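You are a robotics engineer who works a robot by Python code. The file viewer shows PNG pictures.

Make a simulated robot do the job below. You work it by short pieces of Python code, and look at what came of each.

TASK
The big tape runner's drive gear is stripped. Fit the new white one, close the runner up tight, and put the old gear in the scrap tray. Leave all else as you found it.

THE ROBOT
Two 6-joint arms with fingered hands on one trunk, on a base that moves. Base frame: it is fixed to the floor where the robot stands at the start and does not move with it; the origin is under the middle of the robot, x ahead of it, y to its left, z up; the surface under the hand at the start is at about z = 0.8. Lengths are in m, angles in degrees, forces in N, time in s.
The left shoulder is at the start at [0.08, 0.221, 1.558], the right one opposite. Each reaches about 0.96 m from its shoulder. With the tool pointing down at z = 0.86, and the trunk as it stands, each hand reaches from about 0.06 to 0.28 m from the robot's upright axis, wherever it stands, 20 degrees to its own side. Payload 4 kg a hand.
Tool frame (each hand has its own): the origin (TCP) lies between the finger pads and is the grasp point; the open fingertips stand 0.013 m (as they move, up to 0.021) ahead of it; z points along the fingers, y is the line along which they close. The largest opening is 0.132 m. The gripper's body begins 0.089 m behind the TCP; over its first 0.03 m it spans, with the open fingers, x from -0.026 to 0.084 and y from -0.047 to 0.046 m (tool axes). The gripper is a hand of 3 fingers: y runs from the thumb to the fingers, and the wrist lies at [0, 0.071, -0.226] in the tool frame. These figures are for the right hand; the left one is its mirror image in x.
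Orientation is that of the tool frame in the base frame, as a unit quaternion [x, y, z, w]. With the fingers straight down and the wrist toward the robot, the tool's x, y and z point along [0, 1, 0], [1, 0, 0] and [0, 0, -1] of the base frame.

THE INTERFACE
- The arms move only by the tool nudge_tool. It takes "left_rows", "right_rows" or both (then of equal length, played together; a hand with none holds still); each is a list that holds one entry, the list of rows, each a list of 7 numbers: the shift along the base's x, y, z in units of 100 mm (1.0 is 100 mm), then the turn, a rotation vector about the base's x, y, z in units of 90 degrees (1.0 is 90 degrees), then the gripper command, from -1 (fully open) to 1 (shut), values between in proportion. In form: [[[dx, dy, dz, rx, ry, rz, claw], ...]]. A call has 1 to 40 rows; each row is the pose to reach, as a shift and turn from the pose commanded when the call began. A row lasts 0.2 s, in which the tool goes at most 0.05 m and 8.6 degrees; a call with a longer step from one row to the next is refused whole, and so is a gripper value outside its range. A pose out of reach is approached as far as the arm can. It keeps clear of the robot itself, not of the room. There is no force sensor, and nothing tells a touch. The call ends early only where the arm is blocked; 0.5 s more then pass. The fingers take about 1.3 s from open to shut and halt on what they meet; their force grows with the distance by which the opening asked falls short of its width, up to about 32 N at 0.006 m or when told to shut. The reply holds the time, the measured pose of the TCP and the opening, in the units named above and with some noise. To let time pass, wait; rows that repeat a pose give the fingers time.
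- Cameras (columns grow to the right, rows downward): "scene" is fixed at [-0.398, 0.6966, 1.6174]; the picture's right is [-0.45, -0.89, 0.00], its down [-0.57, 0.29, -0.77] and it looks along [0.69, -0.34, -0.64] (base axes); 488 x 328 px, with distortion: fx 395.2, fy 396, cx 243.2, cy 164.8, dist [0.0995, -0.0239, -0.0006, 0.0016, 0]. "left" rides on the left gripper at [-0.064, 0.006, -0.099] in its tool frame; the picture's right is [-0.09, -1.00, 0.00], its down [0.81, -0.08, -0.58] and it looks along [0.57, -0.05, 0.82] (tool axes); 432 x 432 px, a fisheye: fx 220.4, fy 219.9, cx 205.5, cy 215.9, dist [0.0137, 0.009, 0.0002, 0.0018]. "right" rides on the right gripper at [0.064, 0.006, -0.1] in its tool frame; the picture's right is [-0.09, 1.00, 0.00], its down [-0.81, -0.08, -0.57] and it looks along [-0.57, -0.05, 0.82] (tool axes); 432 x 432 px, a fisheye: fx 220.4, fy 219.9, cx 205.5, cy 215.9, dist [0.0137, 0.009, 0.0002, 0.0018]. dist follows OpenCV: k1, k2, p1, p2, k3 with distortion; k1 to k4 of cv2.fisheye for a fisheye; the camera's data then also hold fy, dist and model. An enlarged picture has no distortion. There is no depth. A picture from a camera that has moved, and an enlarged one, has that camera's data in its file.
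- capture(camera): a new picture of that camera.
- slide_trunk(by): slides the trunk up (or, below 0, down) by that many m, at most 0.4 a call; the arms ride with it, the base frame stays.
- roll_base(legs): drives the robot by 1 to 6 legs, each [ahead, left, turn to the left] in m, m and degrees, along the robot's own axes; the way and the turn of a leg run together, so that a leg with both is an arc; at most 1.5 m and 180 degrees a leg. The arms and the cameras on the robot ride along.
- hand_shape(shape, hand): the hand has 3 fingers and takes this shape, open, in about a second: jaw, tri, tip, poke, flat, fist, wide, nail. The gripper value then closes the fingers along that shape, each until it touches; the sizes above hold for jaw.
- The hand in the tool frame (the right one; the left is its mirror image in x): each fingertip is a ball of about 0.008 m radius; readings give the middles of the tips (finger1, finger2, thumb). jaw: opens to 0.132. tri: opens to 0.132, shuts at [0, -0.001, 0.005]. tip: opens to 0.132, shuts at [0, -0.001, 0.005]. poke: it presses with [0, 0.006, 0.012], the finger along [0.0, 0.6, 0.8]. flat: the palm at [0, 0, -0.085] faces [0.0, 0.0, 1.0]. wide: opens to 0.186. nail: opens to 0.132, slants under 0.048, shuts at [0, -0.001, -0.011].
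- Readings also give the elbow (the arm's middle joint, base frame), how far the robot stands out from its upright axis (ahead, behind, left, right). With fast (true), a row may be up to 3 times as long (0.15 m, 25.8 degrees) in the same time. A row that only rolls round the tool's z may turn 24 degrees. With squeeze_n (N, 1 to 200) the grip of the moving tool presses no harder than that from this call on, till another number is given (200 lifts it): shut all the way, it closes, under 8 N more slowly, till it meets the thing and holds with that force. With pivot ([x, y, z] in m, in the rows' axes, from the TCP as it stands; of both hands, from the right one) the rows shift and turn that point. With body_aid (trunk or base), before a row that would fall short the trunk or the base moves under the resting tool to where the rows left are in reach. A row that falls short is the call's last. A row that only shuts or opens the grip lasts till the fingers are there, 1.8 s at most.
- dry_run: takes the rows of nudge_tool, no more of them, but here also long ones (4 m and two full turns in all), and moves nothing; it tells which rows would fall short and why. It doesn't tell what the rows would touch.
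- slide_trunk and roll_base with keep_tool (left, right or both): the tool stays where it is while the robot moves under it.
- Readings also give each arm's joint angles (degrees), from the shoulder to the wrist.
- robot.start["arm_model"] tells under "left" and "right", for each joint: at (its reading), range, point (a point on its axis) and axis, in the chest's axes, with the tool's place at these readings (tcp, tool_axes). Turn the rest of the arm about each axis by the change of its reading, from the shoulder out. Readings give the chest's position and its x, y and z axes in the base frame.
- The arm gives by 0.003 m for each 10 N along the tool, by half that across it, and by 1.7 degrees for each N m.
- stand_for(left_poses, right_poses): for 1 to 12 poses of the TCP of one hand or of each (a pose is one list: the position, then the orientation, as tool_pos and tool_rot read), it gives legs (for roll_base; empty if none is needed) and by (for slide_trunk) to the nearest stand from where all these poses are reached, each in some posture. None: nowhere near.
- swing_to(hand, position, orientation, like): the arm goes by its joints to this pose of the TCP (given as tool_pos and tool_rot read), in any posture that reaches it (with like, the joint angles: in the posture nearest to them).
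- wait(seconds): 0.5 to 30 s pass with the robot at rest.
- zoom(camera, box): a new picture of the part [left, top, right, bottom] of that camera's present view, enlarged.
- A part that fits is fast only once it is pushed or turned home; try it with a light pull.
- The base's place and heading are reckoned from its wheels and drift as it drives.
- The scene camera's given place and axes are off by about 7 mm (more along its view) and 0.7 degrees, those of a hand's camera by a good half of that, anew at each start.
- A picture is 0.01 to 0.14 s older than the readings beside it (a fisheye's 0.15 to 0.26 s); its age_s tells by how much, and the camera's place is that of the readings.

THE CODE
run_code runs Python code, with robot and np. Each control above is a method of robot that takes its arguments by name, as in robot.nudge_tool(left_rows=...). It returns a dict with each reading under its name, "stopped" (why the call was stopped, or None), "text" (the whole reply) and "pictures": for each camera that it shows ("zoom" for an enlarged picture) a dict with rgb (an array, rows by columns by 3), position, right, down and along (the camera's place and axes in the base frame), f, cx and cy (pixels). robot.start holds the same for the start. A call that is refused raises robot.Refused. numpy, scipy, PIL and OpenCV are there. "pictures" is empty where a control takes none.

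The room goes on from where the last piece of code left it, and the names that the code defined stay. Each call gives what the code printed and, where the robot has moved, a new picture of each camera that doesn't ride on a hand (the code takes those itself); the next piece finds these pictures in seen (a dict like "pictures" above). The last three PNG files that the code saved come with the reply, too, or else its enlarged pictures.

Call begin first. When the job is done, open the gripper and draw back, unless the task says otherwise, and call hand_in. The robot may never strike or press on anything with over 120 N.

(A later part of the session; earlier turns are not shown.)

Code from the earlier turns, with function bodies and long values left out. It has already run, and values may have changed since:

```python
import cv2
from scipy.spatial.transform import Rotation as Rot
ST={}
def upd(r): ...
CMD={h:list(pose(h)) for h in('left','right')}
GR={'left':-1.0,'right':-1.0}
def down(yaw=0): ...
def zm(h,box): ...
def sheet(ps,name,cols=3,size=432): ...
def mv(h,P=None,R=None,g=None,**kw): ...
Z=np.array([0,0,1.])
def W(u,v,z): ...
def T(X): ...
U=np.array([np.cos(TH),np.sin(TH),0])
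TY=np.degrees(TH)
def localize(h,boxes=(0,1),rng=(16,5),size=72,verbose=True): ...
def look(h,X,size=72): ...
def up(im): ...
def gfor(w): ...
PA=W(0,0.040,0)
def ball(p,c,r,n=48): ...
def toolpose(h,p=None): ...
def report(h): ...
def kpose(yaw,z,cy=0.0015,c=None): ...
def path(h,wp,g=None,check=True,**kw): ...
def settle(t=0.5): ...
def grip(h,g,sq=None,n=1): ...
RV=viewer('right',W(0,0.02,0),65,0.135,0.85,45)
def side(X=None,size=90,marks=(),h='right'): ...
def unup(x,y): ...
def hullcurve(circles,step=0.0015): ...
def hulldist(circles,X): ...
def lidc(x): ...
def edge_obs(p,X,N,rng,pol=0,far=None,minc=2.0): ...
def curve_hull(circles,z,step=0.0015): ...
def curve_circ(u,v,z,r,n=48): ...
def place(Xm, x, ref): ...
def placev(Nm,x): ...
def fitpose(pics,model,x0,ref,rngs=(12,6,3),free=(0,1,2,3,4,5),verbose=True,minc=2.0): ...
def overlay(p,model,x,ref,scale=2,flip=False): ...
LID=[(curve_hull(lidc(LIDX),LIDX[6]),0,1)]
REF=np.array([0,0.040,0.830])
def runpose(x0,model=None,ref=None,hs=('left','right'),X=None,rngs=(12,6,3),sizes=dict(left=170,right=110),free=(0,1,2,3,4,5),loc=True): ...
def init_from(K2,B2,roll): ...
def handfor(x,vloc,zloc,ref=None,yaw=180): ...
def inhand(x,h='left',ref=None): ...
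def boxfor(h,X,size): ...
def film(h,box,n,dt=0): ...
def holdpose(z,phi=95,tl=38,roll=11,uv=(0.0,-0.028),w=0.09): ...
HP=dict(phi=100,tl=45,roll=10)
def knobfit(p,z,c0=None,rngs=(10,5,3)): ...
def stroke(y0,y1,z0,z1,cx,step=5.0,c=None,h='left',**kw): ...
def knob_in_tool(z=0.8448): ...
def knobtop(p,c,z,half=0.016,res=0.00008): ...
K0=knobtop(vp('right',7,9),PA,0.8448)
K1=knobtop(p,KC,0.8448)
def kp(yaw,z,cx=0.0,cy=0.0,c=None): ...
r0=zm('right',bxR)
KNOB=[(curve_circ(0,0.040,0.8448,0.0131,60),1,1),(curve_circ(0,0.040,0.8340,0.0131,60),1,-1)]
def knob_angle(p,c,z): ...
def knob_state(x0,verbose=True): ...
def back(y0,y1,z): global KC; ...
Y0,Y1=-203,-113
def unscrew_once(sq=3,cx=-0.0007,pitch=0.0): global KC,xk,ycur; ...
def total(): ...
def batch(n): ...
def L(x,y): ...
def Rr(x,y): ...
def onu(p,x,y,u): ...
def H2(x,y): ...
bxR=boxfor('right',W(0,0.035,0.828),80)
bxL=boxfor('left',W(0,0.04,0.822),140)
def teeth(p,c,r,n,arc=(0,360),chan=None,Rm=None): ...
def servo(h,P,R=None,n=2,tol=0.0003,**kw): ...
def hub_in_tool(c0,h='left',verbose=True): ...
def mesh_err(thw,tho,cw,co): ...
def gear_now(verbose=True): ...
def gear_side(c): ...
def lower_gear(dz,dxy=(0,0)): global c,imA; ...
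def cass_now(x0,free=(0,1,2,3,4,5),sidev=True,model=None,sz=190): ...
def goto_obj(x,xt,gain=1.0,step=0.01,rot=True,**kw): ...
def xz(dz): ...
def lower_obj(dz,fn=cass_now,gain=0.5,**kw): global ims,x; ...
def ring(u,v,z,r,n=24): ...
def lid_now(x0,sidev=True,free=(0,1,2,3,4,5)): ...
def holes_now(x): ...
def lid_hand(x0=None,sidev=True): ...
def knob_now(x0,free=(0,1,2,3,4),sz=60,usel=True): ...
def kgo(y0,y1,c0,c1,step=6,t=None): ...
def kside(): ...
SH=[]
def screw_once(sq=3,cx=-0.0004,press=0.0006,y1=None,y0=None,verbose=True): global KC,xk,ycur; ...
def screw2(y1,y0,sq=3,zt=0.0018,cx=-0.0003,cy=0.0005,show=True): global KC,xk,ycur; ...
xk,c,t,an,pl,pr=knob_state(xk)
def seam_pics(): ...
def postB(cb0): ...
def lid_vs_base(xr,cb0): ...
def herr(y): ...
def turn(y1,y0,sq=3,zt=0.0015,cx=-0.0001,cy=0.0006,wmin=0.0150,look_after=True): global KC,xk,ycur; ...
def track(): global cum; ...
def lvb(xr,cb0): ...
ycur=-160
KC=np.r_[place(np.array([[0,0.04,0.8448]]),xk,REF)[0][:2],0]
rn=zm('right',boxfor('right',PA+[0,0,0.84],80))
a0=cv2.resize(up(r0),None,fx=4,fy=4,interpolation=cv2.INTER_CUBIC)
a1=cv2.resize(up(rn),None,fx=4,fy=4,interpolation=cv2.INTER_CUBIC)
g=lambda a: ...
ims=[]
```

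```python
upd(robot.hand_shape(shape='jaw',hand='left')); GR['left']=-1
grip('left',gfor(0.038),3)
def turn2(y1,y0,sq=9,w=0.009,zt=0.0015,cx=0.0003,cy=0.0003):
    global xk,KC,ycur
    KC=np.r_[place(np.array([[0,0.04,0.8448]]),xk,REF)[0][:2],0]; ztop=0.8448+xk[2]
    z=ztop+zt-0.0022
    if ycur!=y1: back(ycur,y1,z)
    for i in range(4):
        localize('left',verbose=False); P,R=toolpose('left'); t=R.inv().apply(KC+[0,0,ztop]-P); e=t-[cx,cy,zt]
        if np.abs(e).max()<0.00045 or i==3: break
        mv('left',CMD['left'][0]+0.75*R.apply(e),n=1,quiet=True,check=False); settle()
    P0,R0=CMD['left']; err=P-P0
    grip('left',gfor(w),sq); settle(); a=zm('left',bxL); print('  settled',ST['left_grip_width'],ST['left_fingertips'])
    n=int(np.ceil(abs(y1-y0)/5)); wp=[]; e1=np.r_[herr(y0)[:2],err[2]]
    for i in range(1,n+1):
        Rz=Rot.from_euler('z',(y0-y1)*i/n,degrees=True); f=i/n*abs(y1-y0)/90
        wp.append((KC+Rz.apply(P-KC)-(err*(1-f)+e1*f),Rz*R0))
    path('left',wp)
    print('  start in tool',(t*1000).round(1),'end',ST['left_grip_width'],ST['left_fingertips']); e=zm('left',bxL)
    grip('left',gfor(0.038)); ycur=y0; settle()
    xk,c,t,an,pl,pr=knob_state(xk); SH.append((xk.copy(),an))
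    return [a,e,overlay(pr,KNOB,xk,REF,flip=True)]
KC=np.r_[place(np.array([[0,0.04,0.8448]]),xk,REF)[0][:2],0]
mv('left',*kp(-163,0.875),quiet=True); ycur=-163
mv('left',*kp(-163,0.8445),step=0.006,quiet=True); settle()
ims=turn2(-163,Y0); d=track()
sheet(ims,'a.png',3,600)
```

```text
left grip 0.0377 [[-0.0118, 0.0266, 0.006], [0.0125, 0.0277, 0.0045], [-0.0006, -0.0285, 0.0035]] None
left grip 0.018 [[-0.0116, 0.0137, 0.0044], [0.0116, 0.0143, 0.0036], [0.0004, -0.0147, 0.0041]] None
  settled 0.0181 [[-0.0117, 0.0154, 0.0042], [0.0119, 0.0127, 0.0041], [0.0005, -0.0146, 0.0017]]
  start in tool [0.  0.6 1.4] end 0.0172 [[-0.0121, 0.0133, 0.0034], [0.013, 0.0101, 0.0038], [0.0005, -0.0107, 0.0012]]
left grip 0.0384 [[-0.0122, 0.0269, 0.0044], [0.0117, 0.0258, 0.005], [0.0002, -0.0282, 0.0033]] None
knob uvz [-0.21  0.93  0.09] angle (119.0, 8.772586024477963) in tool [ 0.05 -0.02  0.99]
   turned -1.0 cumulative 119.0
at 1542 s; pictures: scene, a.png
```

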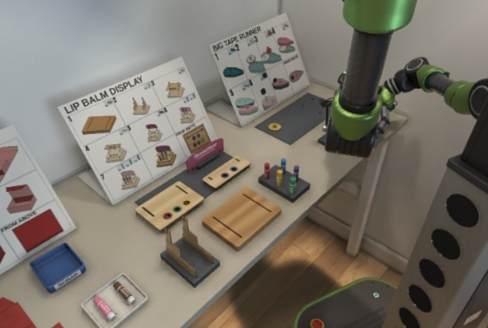

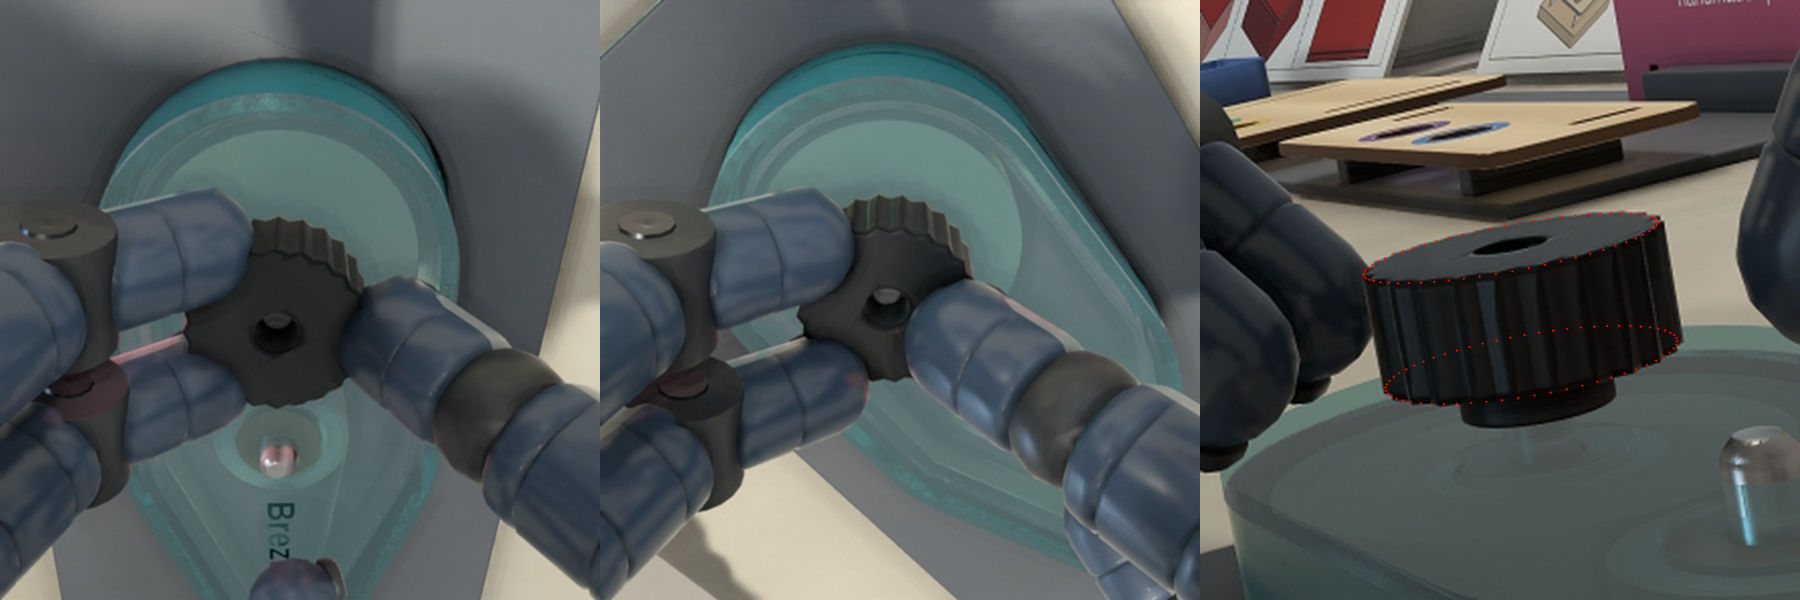

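```python
def turn3(y1,y0,sq=7,g=1,zt=0.0014,cx=0.0004,cy=0.0004,pre=0.0025,step=5):
    global xk,KC,ycur
    KC=np.r_[place(np.array([[0,0.04,0.8448]]),xk,REF)[0][:2],0]; ztop=0.8448+xk[2]
    z=ztop+zt-0.0022
    if ycur!=y1: back(ycur,y1,z)
    for i in range(4):
        localize('left',verbose=False); P,R=toolpose('left'); t=R.inv().apply(KC+[0,0,ztop]-P); e=t-[cx,cy,zt]
        if np.abs(e).max()<0.00045 or i==3: break
        mv('left',CMD['left'][0]+0.75*R.apply(e),n=1,quiet=True,check=False); settle()
    P0,R0=CMD['left']; err=P-P0
    grip('left',1,3)
    mv('left',P0-Z*pre,n=1,quiet=True,check=False)
    grip('left',g,sq); a=zm('left',bxL); s1=up(look('right',KC+Z*0.838,80))
    n=int(np.ceil(abs(y1-y0)/step)); wp=[]; e1=np.r_[herr(y0)[:2],err[2]]
    for i in range(1,n+1):
        Rz=Rot.from_euler('z',(y0-y1)*i/n,degrees=True); f=i/n*abs(y1-y0)/90
        wp.append((KC+Rz.apply(P-KC)-(err*(1-f)+e1*f)-Z*pre,Rz*R0))
    path('left',wp)
    print('  start in tool',(t*1000).round(1),'end',ST['left_grip_width'],ST['left_fingertips']); e=zm('left',bxL); s2=up(look('right',KC+Z*0.838,80))
    grip('left',ST['left_grip_width'] and gfor(0.026),3); mv('left',CMD['left'][0]+Z*pre,g=gfor(0.038),n=2,quiet=True,check=False); ycur=y0; settle(1)
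    xk,c,t,an,pl,pr=knob_state(xk); SH.append((xk.copy(),an))
    return [a,e,s1,s2]
ims=turn3(-163,Y0); d=track()
sheet(ims,'a.png',2,700)
```

```text
left grip 0.0202 [[-0.012, 0.0144, 0.0045], [0.0115, 0.0165, 0.0051], [0.0, -0.02, 0.0042]] None
left grip 0.0088 [[-0.0116, 0.0043, 0.0031], [0.0116, 0.0178, 0.0048], [0.0001, -0.0128, 0.0041]] None
  start in tool [0.2 0.3 1.7] end 0.0087 [[-0.0127, 0.0004, 0.0038], [0.0116, 0.0178, 0.0048], [0.0001, -0.0128, 0.0041]]
left grip 0.027 [[-0.0123, 0.0222, 0.0049], [0.0122, 0.0215, 0.0048], [0.0007, -0.0227, 0.0041]] None
knob uvz [-0.77  0.09  0.13] angle (80.0, 5.247792414105541) in tool [1.32 1.03 1.08]
   turned -39.0 cumulative 80.0
at 1555 s; pictures: scene, a.png
```

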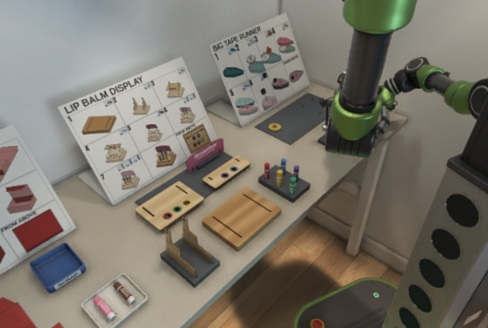

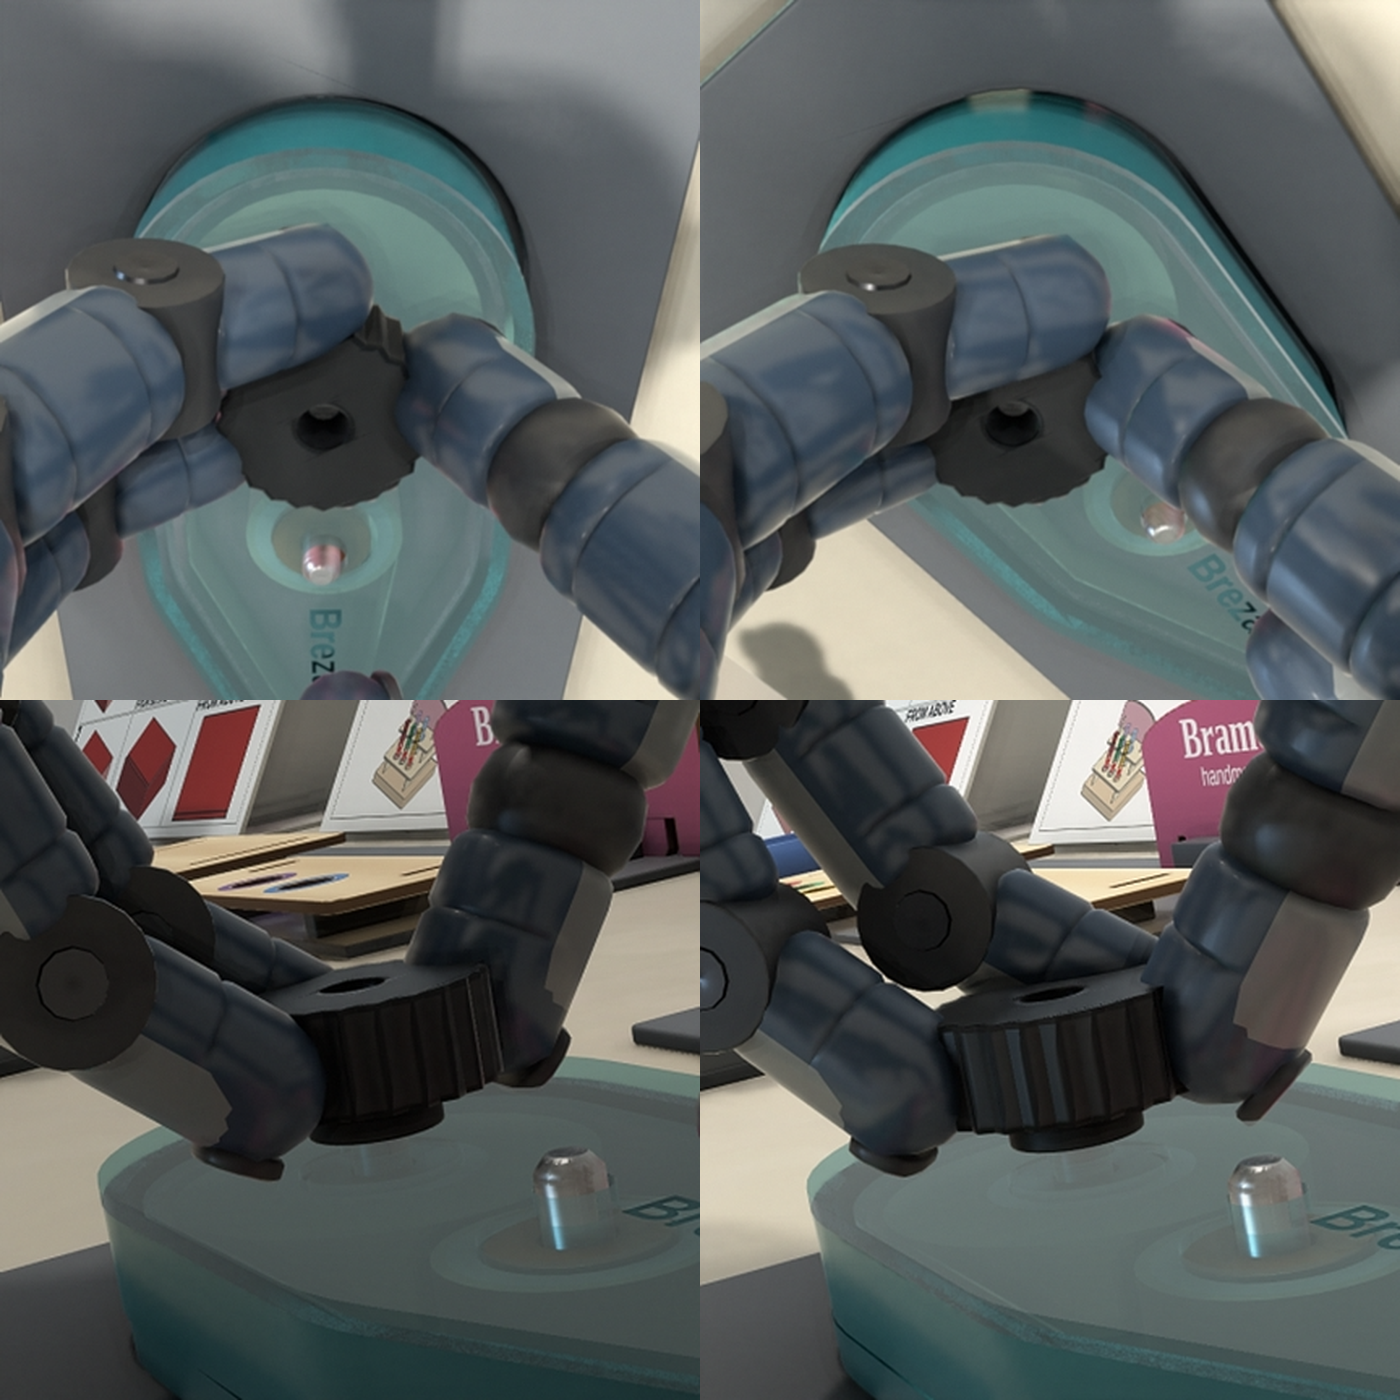

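```python
ims=turn3(-163,Y0,cx=0.0006); d=track()
ims=[ims[1],ims[3],up(look('right',W(-0.005,0.0,0.825),190))]
sheet(ims,'a.png',3,600)
```

```text
left grip 0.0141 [[-0.0119, 0.0153, 0.0064], [0.0127, 0.0119, 0.0057], [0.0003, -0.0238, 0.0058]] None
left grip 0.0117 [[-0.0119, 0.0128, 0.0049], [0.0124, 0.0014, 0.0041], [0.0002, -0.0188, 0.0027]] None
  start in tool [0.7 0.7 1.3] end 0.0098 [[-0.012, 0.0147, 0.0065], [0.0124, -0.0099, -0.0002], [-0.0003, -0.0149, 0.0016]]
left grip 0.027 [[-0.0119, 0.0213, 0.0058], [0.0118, 0.0207, 0.0047], [-0.0003, -0.0218, 0.0035]] None
knob uvz [0.5  0.94 0.48] angle (8.0, 5.55424167115602) in tool [-0.43 -0.35  0.24]
   turned -72.0 cumulative 8.0
at 1569 s; pictures: scene, a.png
```

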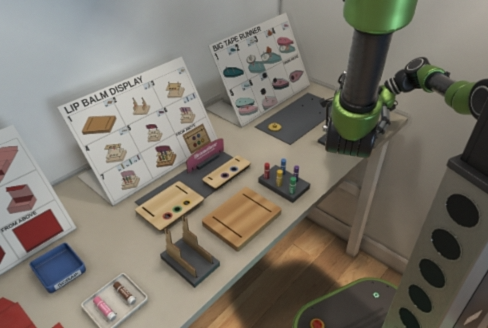

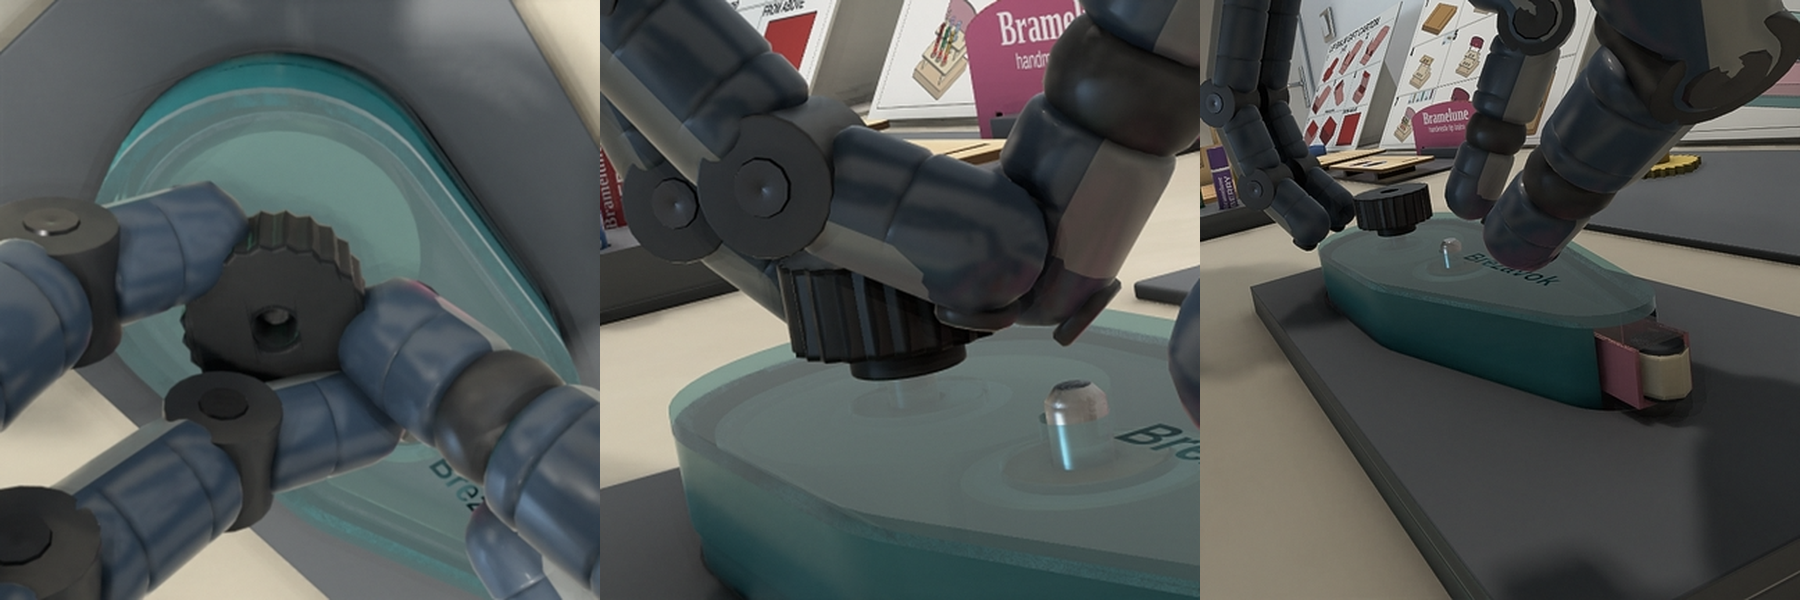

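```python
mv('left',CMD['left'][0]+Z*0.002,n=1,quiet=True); settle(1)
xk,c,t,an,pl,pr=knob_state(xk)
xk,c,t,an,pl,pr=knob_state(xk)
rn=zm('right',boxfor('right',PA+[0,0,0.84],80)); a1=cv2.resize(up(rn),None,fx=4,fy=4,interpolation=cv2.INTER_CUBIC)
prl=look('right',W(-0.005,0.0,0.825),190)
xr=fitpose([prl],LID,np.r_[xk[:2],0,0,0,0],REF,rngs=(4,3),free=(0,2,3,5))
sheet([g(a1),knobtop(pl,c,c[2])],'a.png',2,900)
sheet(seam_pics(),'b.png',3,600)
```

```text
knob uvz [0.43 0.64 0.6 ] angle (8.0, 6.796200639125822) in tool [-0.63  0.22  2.27]
knob uvz [0.46 0.67 0.6 ] angle (8.0, 6.61153586437136) in tool [-0.66  0.24  2.29]
pose shift mm [ 0.23  0.67 -0.08] rot deg [-0.37  0.   -0.85] n 60 med 0.035
at 1571 s; pictures: scene, a.png, b.png
```

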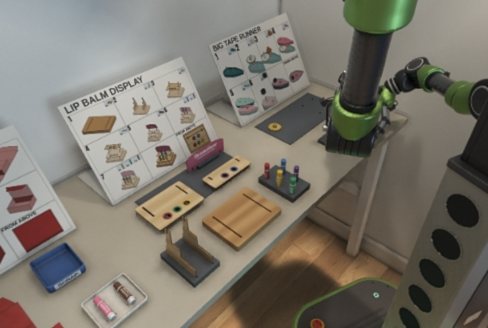

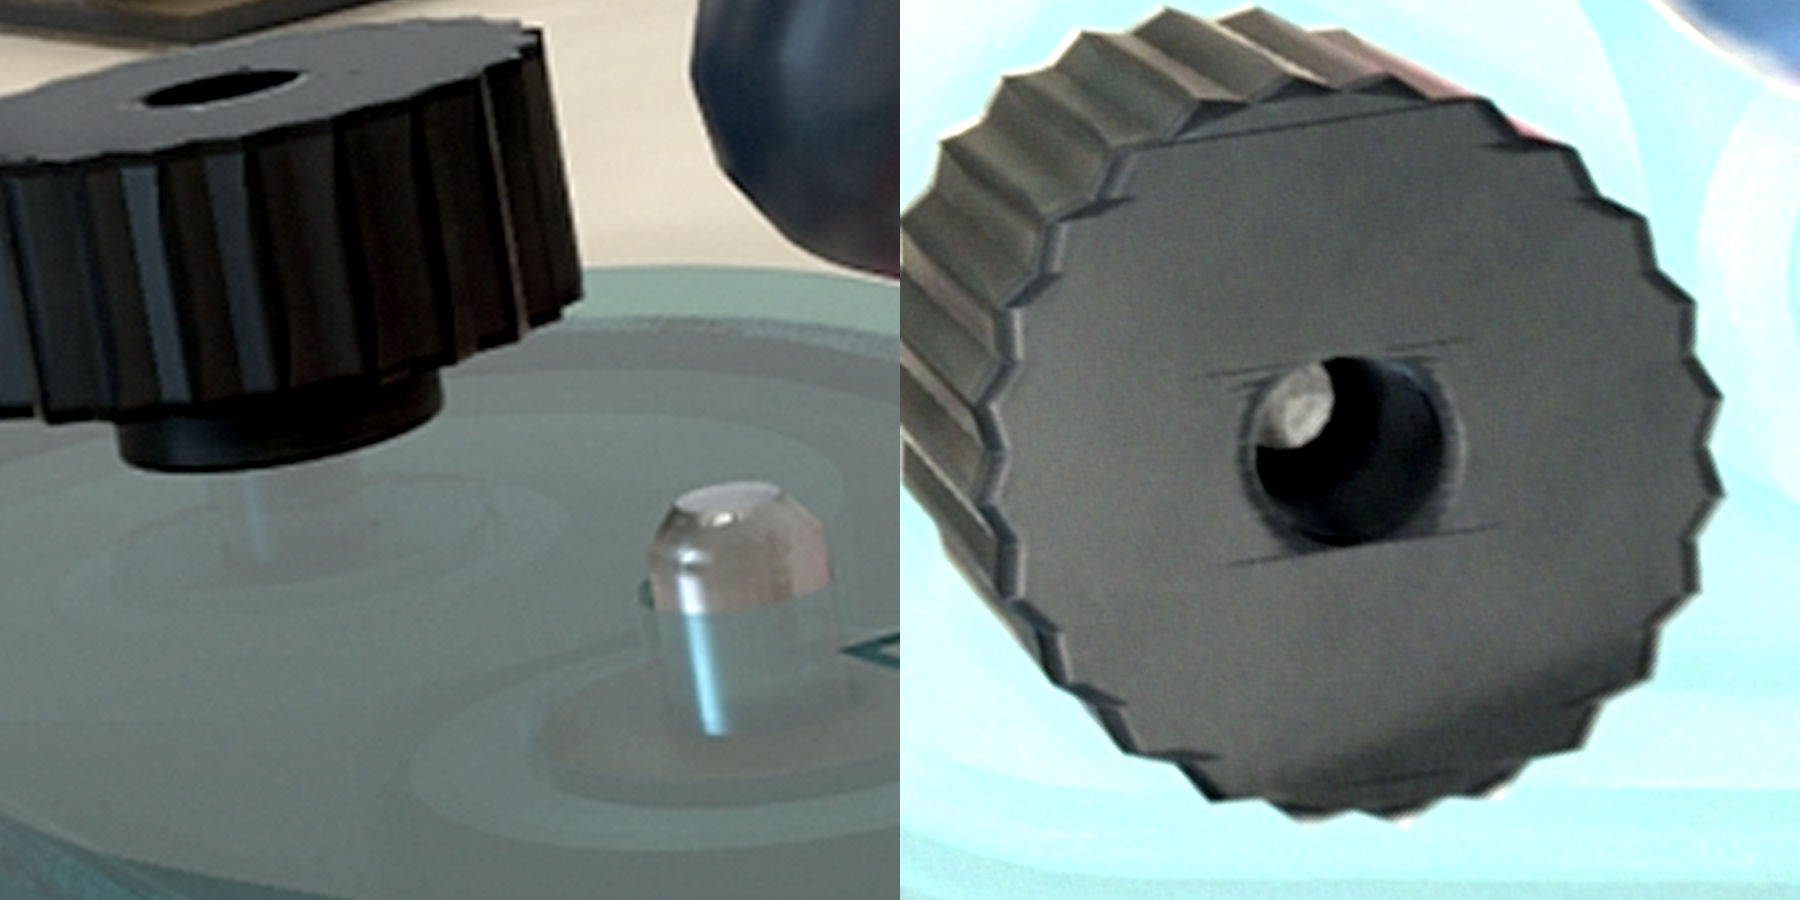

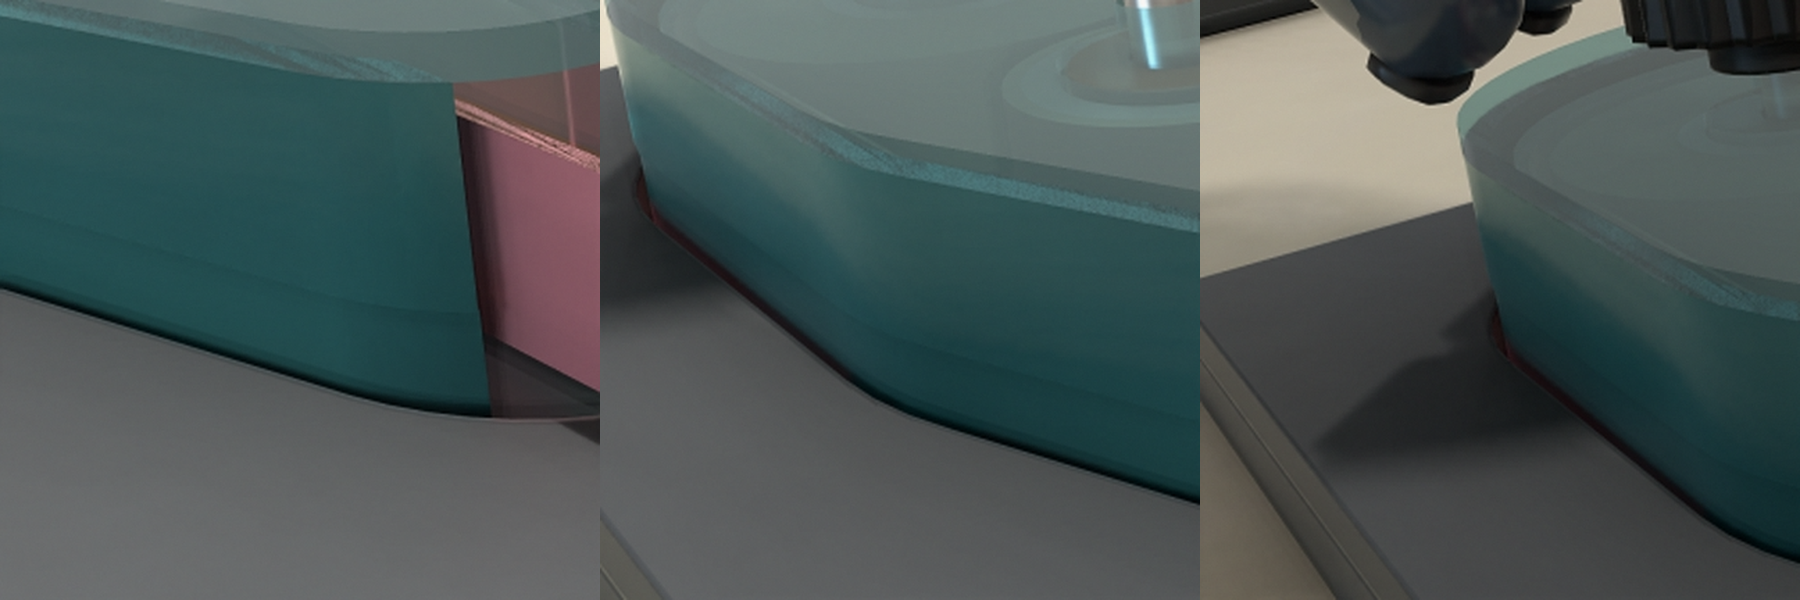

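```python
cum=368.0; DIRN=-1
ims=turn(-125,Y0,sq=3,zt=0.0018,cx=0.0,wmin=0.0150); d=track()
ims+=turn(-125,Y0,sq=3,zt=0.0017,cx=0.0,wmin=0.0150); d=track()
sheet(ims,'a.png',3,600)
```

```text
left grip 0.0229 [[-0.0121, 0.0179, 0.0043], [0.012, 0.0187, 0.0053], [-0.0001, -0.0197, 0.0033]] None
  start in tool [0.  1.  1.6] end 0.0224 [[-0.0121, 0.0179, 0.0043], [0.0122, 0.0169, 0.0053], [-0.0001, -0.0197, 0.0033]]
left grip 0.036 [[-0.0119, 0.026, 0.0048], [0.0117, 0.0264, 0.0061], [0.0006, -0.0265, 0.0046]] None
knob uvz [-0.26  0.78  0.34] angle (127.0, 8.838500738198393) in tool [-0.63  1.73  1.66]
   turned -61.0 cumulative 307.0
left grip 0.0184 [[-0.0121, 0.017, 0.0054], [0.0121, 0.0177, 0.0054], [0.0002, -0.0201, 0.0056]] None
  start in tool [0.  0.2 2. ] end 0.0176 [[-0.0123, 0.0159, 0.0052], [0.0119, 0.0159, 0.0053], [0.0003, -0.018, 0.0042]]
left grip 0.0382 [[-0.012, 0.0266, 0.0052], [0.0124, 0.0266, 0.0049], [0.0007, -0.0278, 0.004]] None
knob uvz [-0.83  1.31  0.79] angle (62.0, 5.906627374977338) in tool [0.36 0.15 2.16]
   turned -65.0 cumulative 242.0
at 1599 s; pictures: scene, a.png
```

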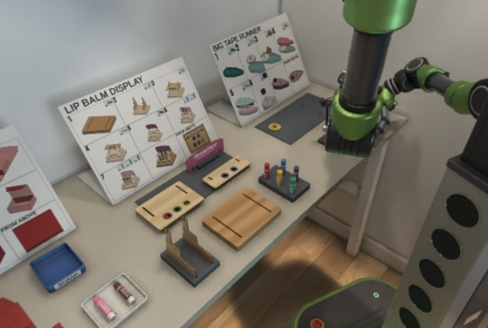

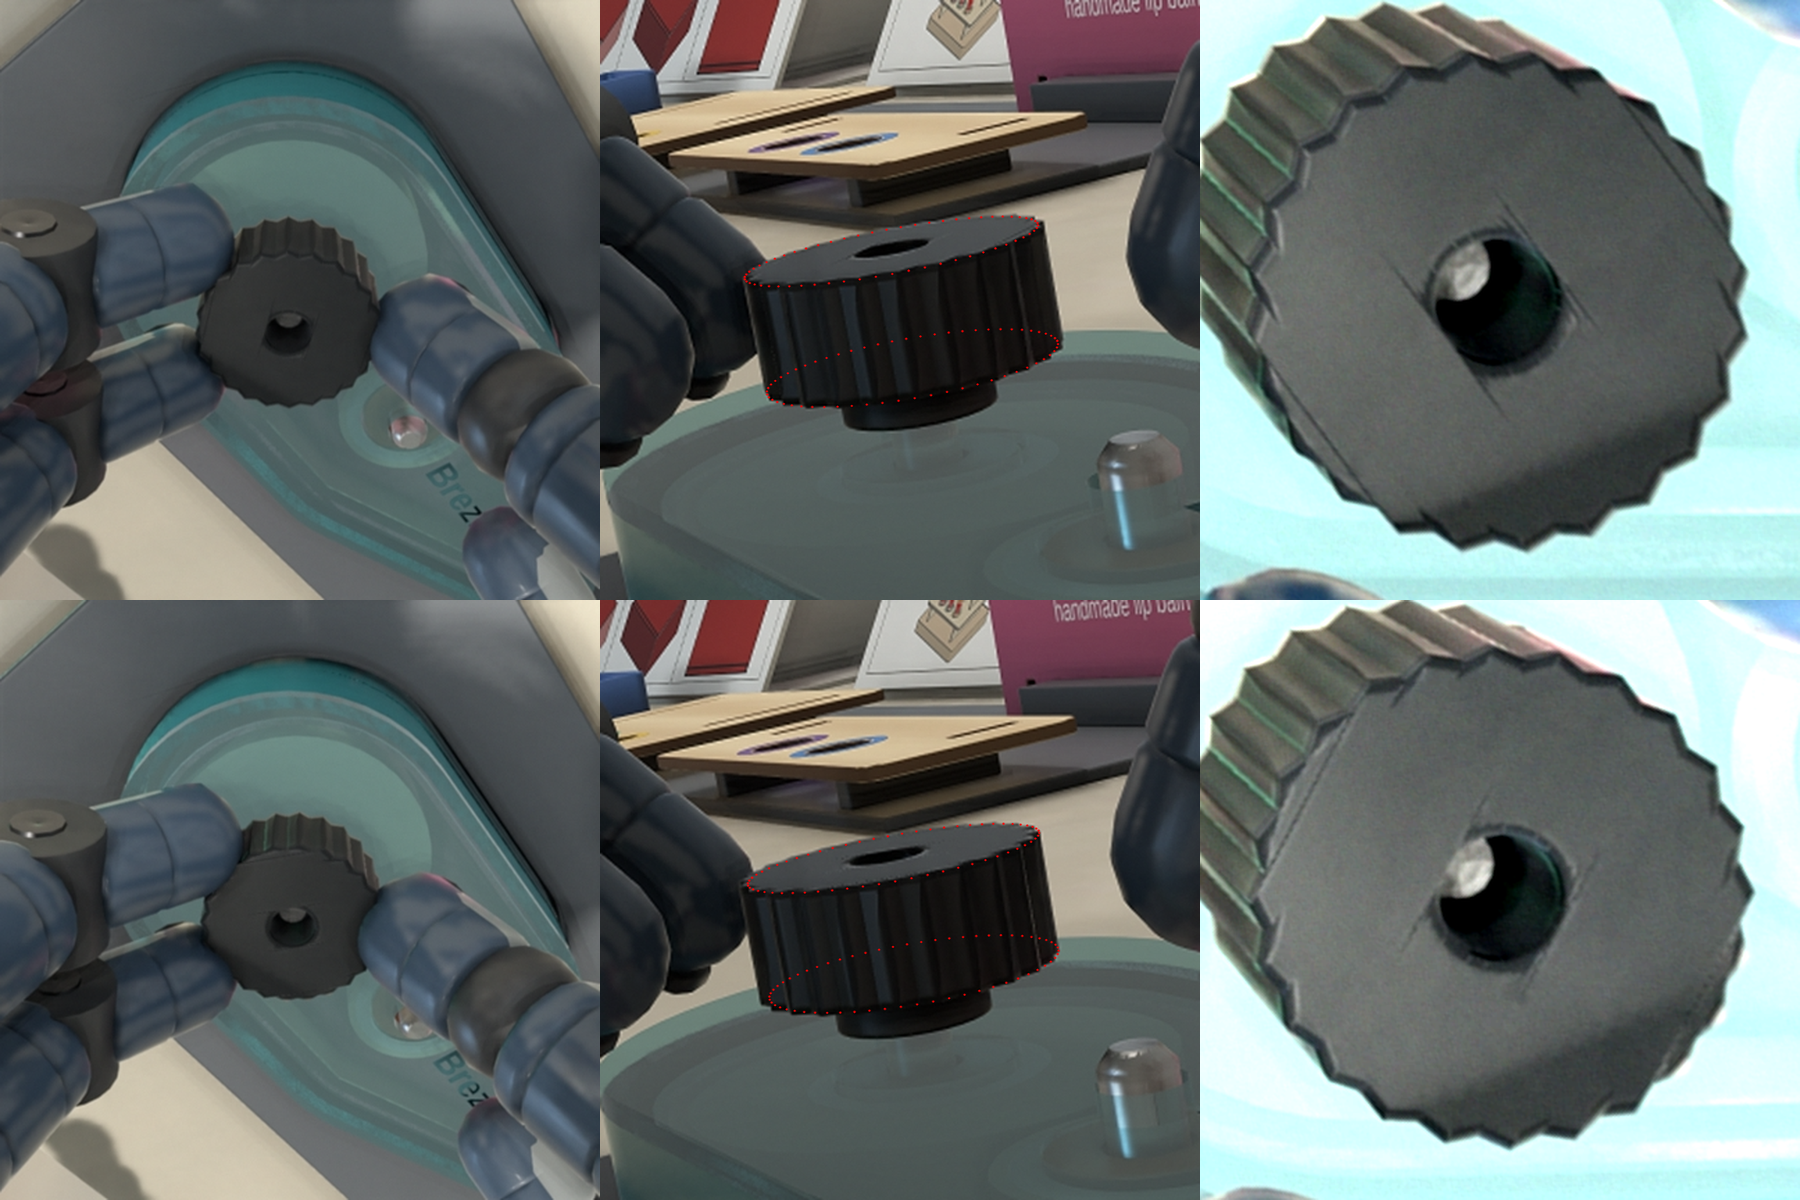

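```python
xk[:3]=[-0.0004,0.0008,0.0002]
KC=np.r_[place(np.array([[0,0.04,0.8448]]),xk,REF)[0][:2],0]
mv('left',CMD['left'][0]+Z*0.02,step=0.008,quiet=True)
mv('left',*kp(-160,0.8795),quiet=True); ycur=-160; settle()
xr=np.r_[-0.0005,0.0005,0,0,0,-0.005]
xr,cb,i2=lid_vs_base(xr,W(-0.0003,0.0040,0.833))
sheet(i2+seam_pics()[1:]+[look('left',W(0,0.06,0.818),70)],'a.png',3,600)
```

```text
lid [-1.02  1.72 -0.53] yaw 2.87 | A [-0.62 40.24] B [0.16 3.72] base yaw 1.22 | hole-post A [-0.24  1.39] B [0.8  1.56]
at 1606 s; pictures: scene, a.png
```

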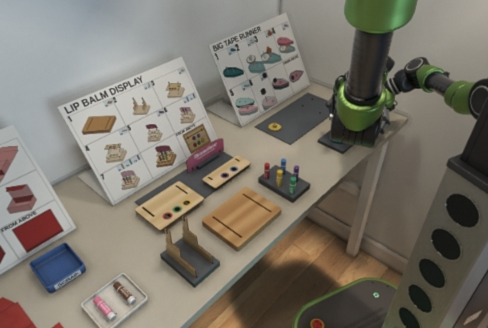

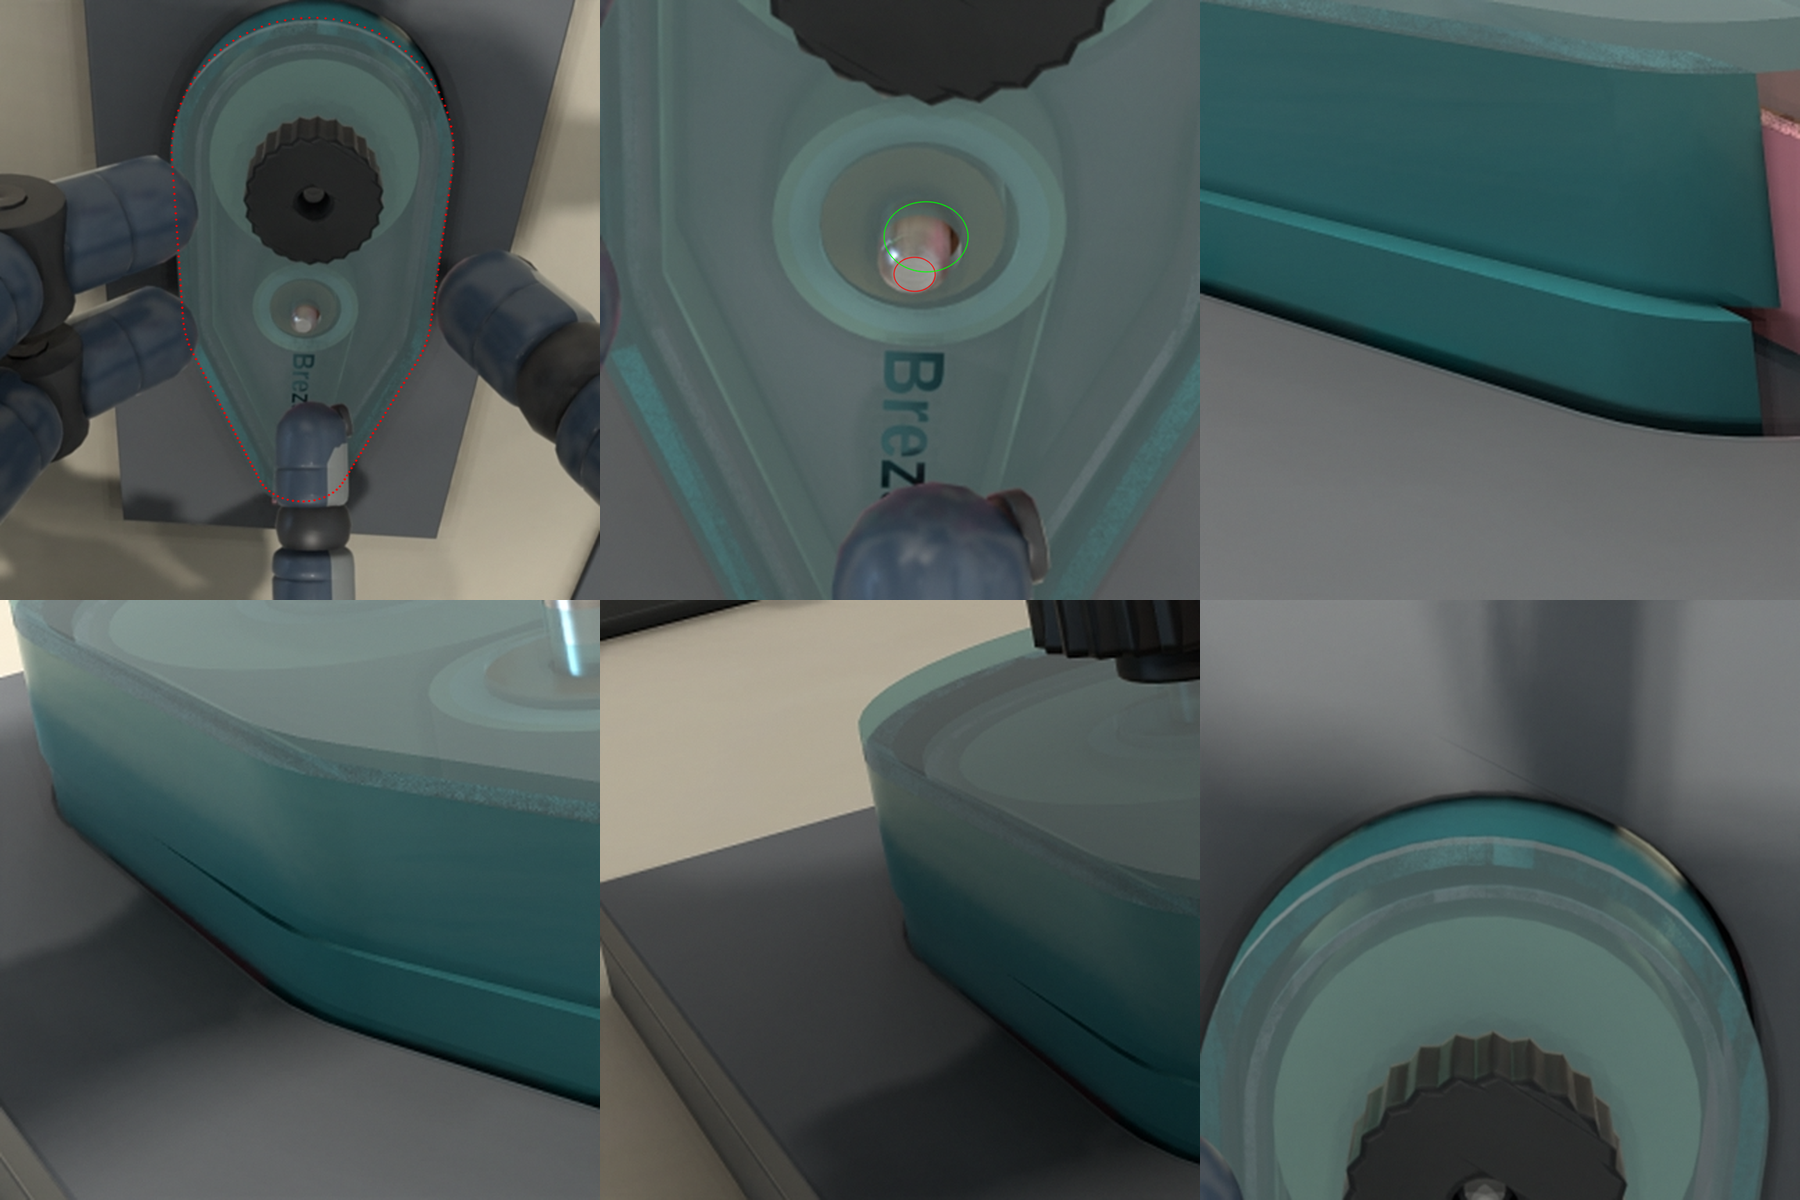

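```python
def holeB():
    localize('left',verbose=False); localize('right',verbose=False)
    return [look('left',W(0,0.0038,0.832),18),up(look('right',W(-0.011,-0.048,0.817),45))]
allims=[]
for k in range(3):
    mv('right',CMD['right'][0]-U*0.0011,n=2,quiet=True,check=False); settle(1.5); allims+=holeB()
sheet([allims[i] for i in (0,2,4,1,3,5)],'a.png',3,600)
```

```text
at 1618 s; pictures: scene, a.png
```

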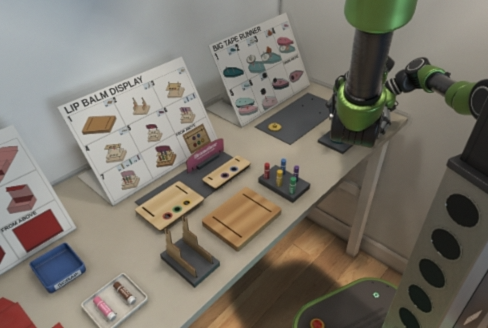

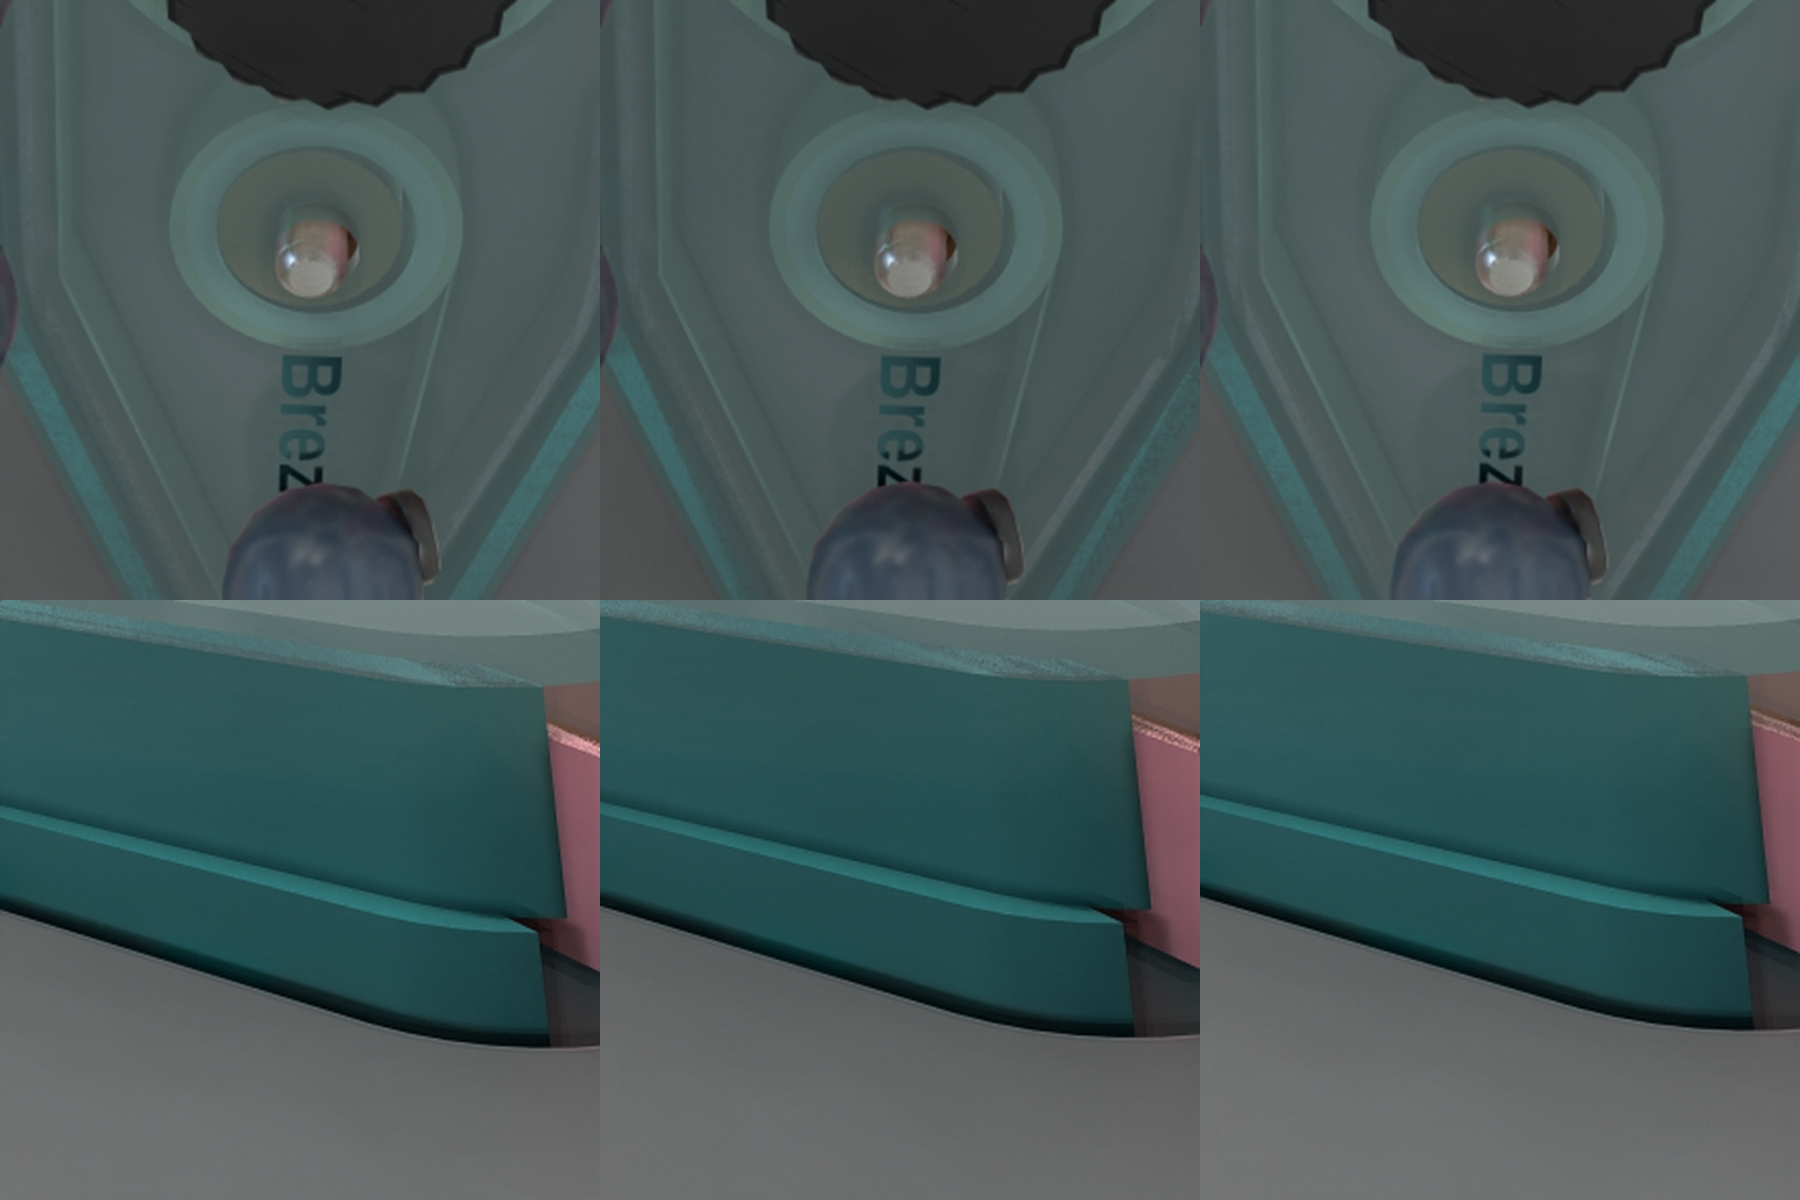

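```python
mv('right',CMD['right'][0]+Z*0.018,step=0.002,quiet=True,check=False)
mv('right',*holdpose(0.875,**HP),step=0.01,quiet=True)
mv('right',RV[0]+Z*0.02,RV[1],g=-1,step=0.02,astep=5,quiet=True)
mv('right',*RV,quiet=True); settle()
mv('left',W(-0.005,-0.035,0.875),down(TY+180),g=gfor(0.07),quiet=True); settle()
xr=np.r_[-0.0009,0.0005,0,0,0,np.radians(2.5)]
xr,cb_,ims=lvb(xr,cb); xr,cb_,ims=lvb(xr,cb)
out=np.array([T(q) for q in place(LID[0][0][0],xr,REF)])
us=np.arange(0.04,0,-0.00005); dmin=np.array([np.hypot(out[:,0]-u,out[:,1]+0.0345).min() for u in us]); uc=us[np.argmax(dmin<0.008)]; print('contact at',uc)
mv('left',W(-0.0128,-0.035,0.85),quiet=True)
mv('left',W(-0.0128,-0.035,0.8295),step=0.005,quiet=True); settle()
localize('left',verbose=False); P,R=report('left')
th=T(P+R.apply([0,-0.0435,0.004])); gap=th[0]-uc; print('gap',gap)
mv('left',CMD['left'][0]-U*(gap+0.0008),step=0.0007,quiet=True,check=False); settle()
xr,cb_,ims2=lvb(xr,cb); report('left')
sheet(ims+ims2,'a.png',3,600)
```

```text
lid [-0.07  1.15 -0.13] yaw 1.74 | A [ 0.09 40.71] B [0.18 3.26] base yaw 0.15 | hole-post A [-0.01  0.35] B [1.   1.42]
lid [-0.09  1.24 -0.19] yaw 1.76 | A [ 0.09 40.7 ] B [0.68 3.25] base yaw 0.9 | hole-post A [-0.03  0.45] B [0.5  1.51]
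contact at 0.02739999999999964
left seen uvz [-12.08 -34.61 832.41] seen-cmd mm (uvz) [0.72 0.39 2.91] rot [-0.02  0.12  0.41]
gap 0.004006308181083891
lid [-0.54  1.29 -0.05] yaw 0.84 | A [-0.24 41.15] B [-0.54  3.46] base yaw -0.45 | hole-post A [-0.15  0.04] B [0.68 1.33]
left seen uvz [-17.28 -34.28 832.73] seen-cmd mm (uvz) [0.33 0.72 3.23] rot [-0.07  0.17  0.4 ]
at 1632 s; pictures: scene, a.png
```

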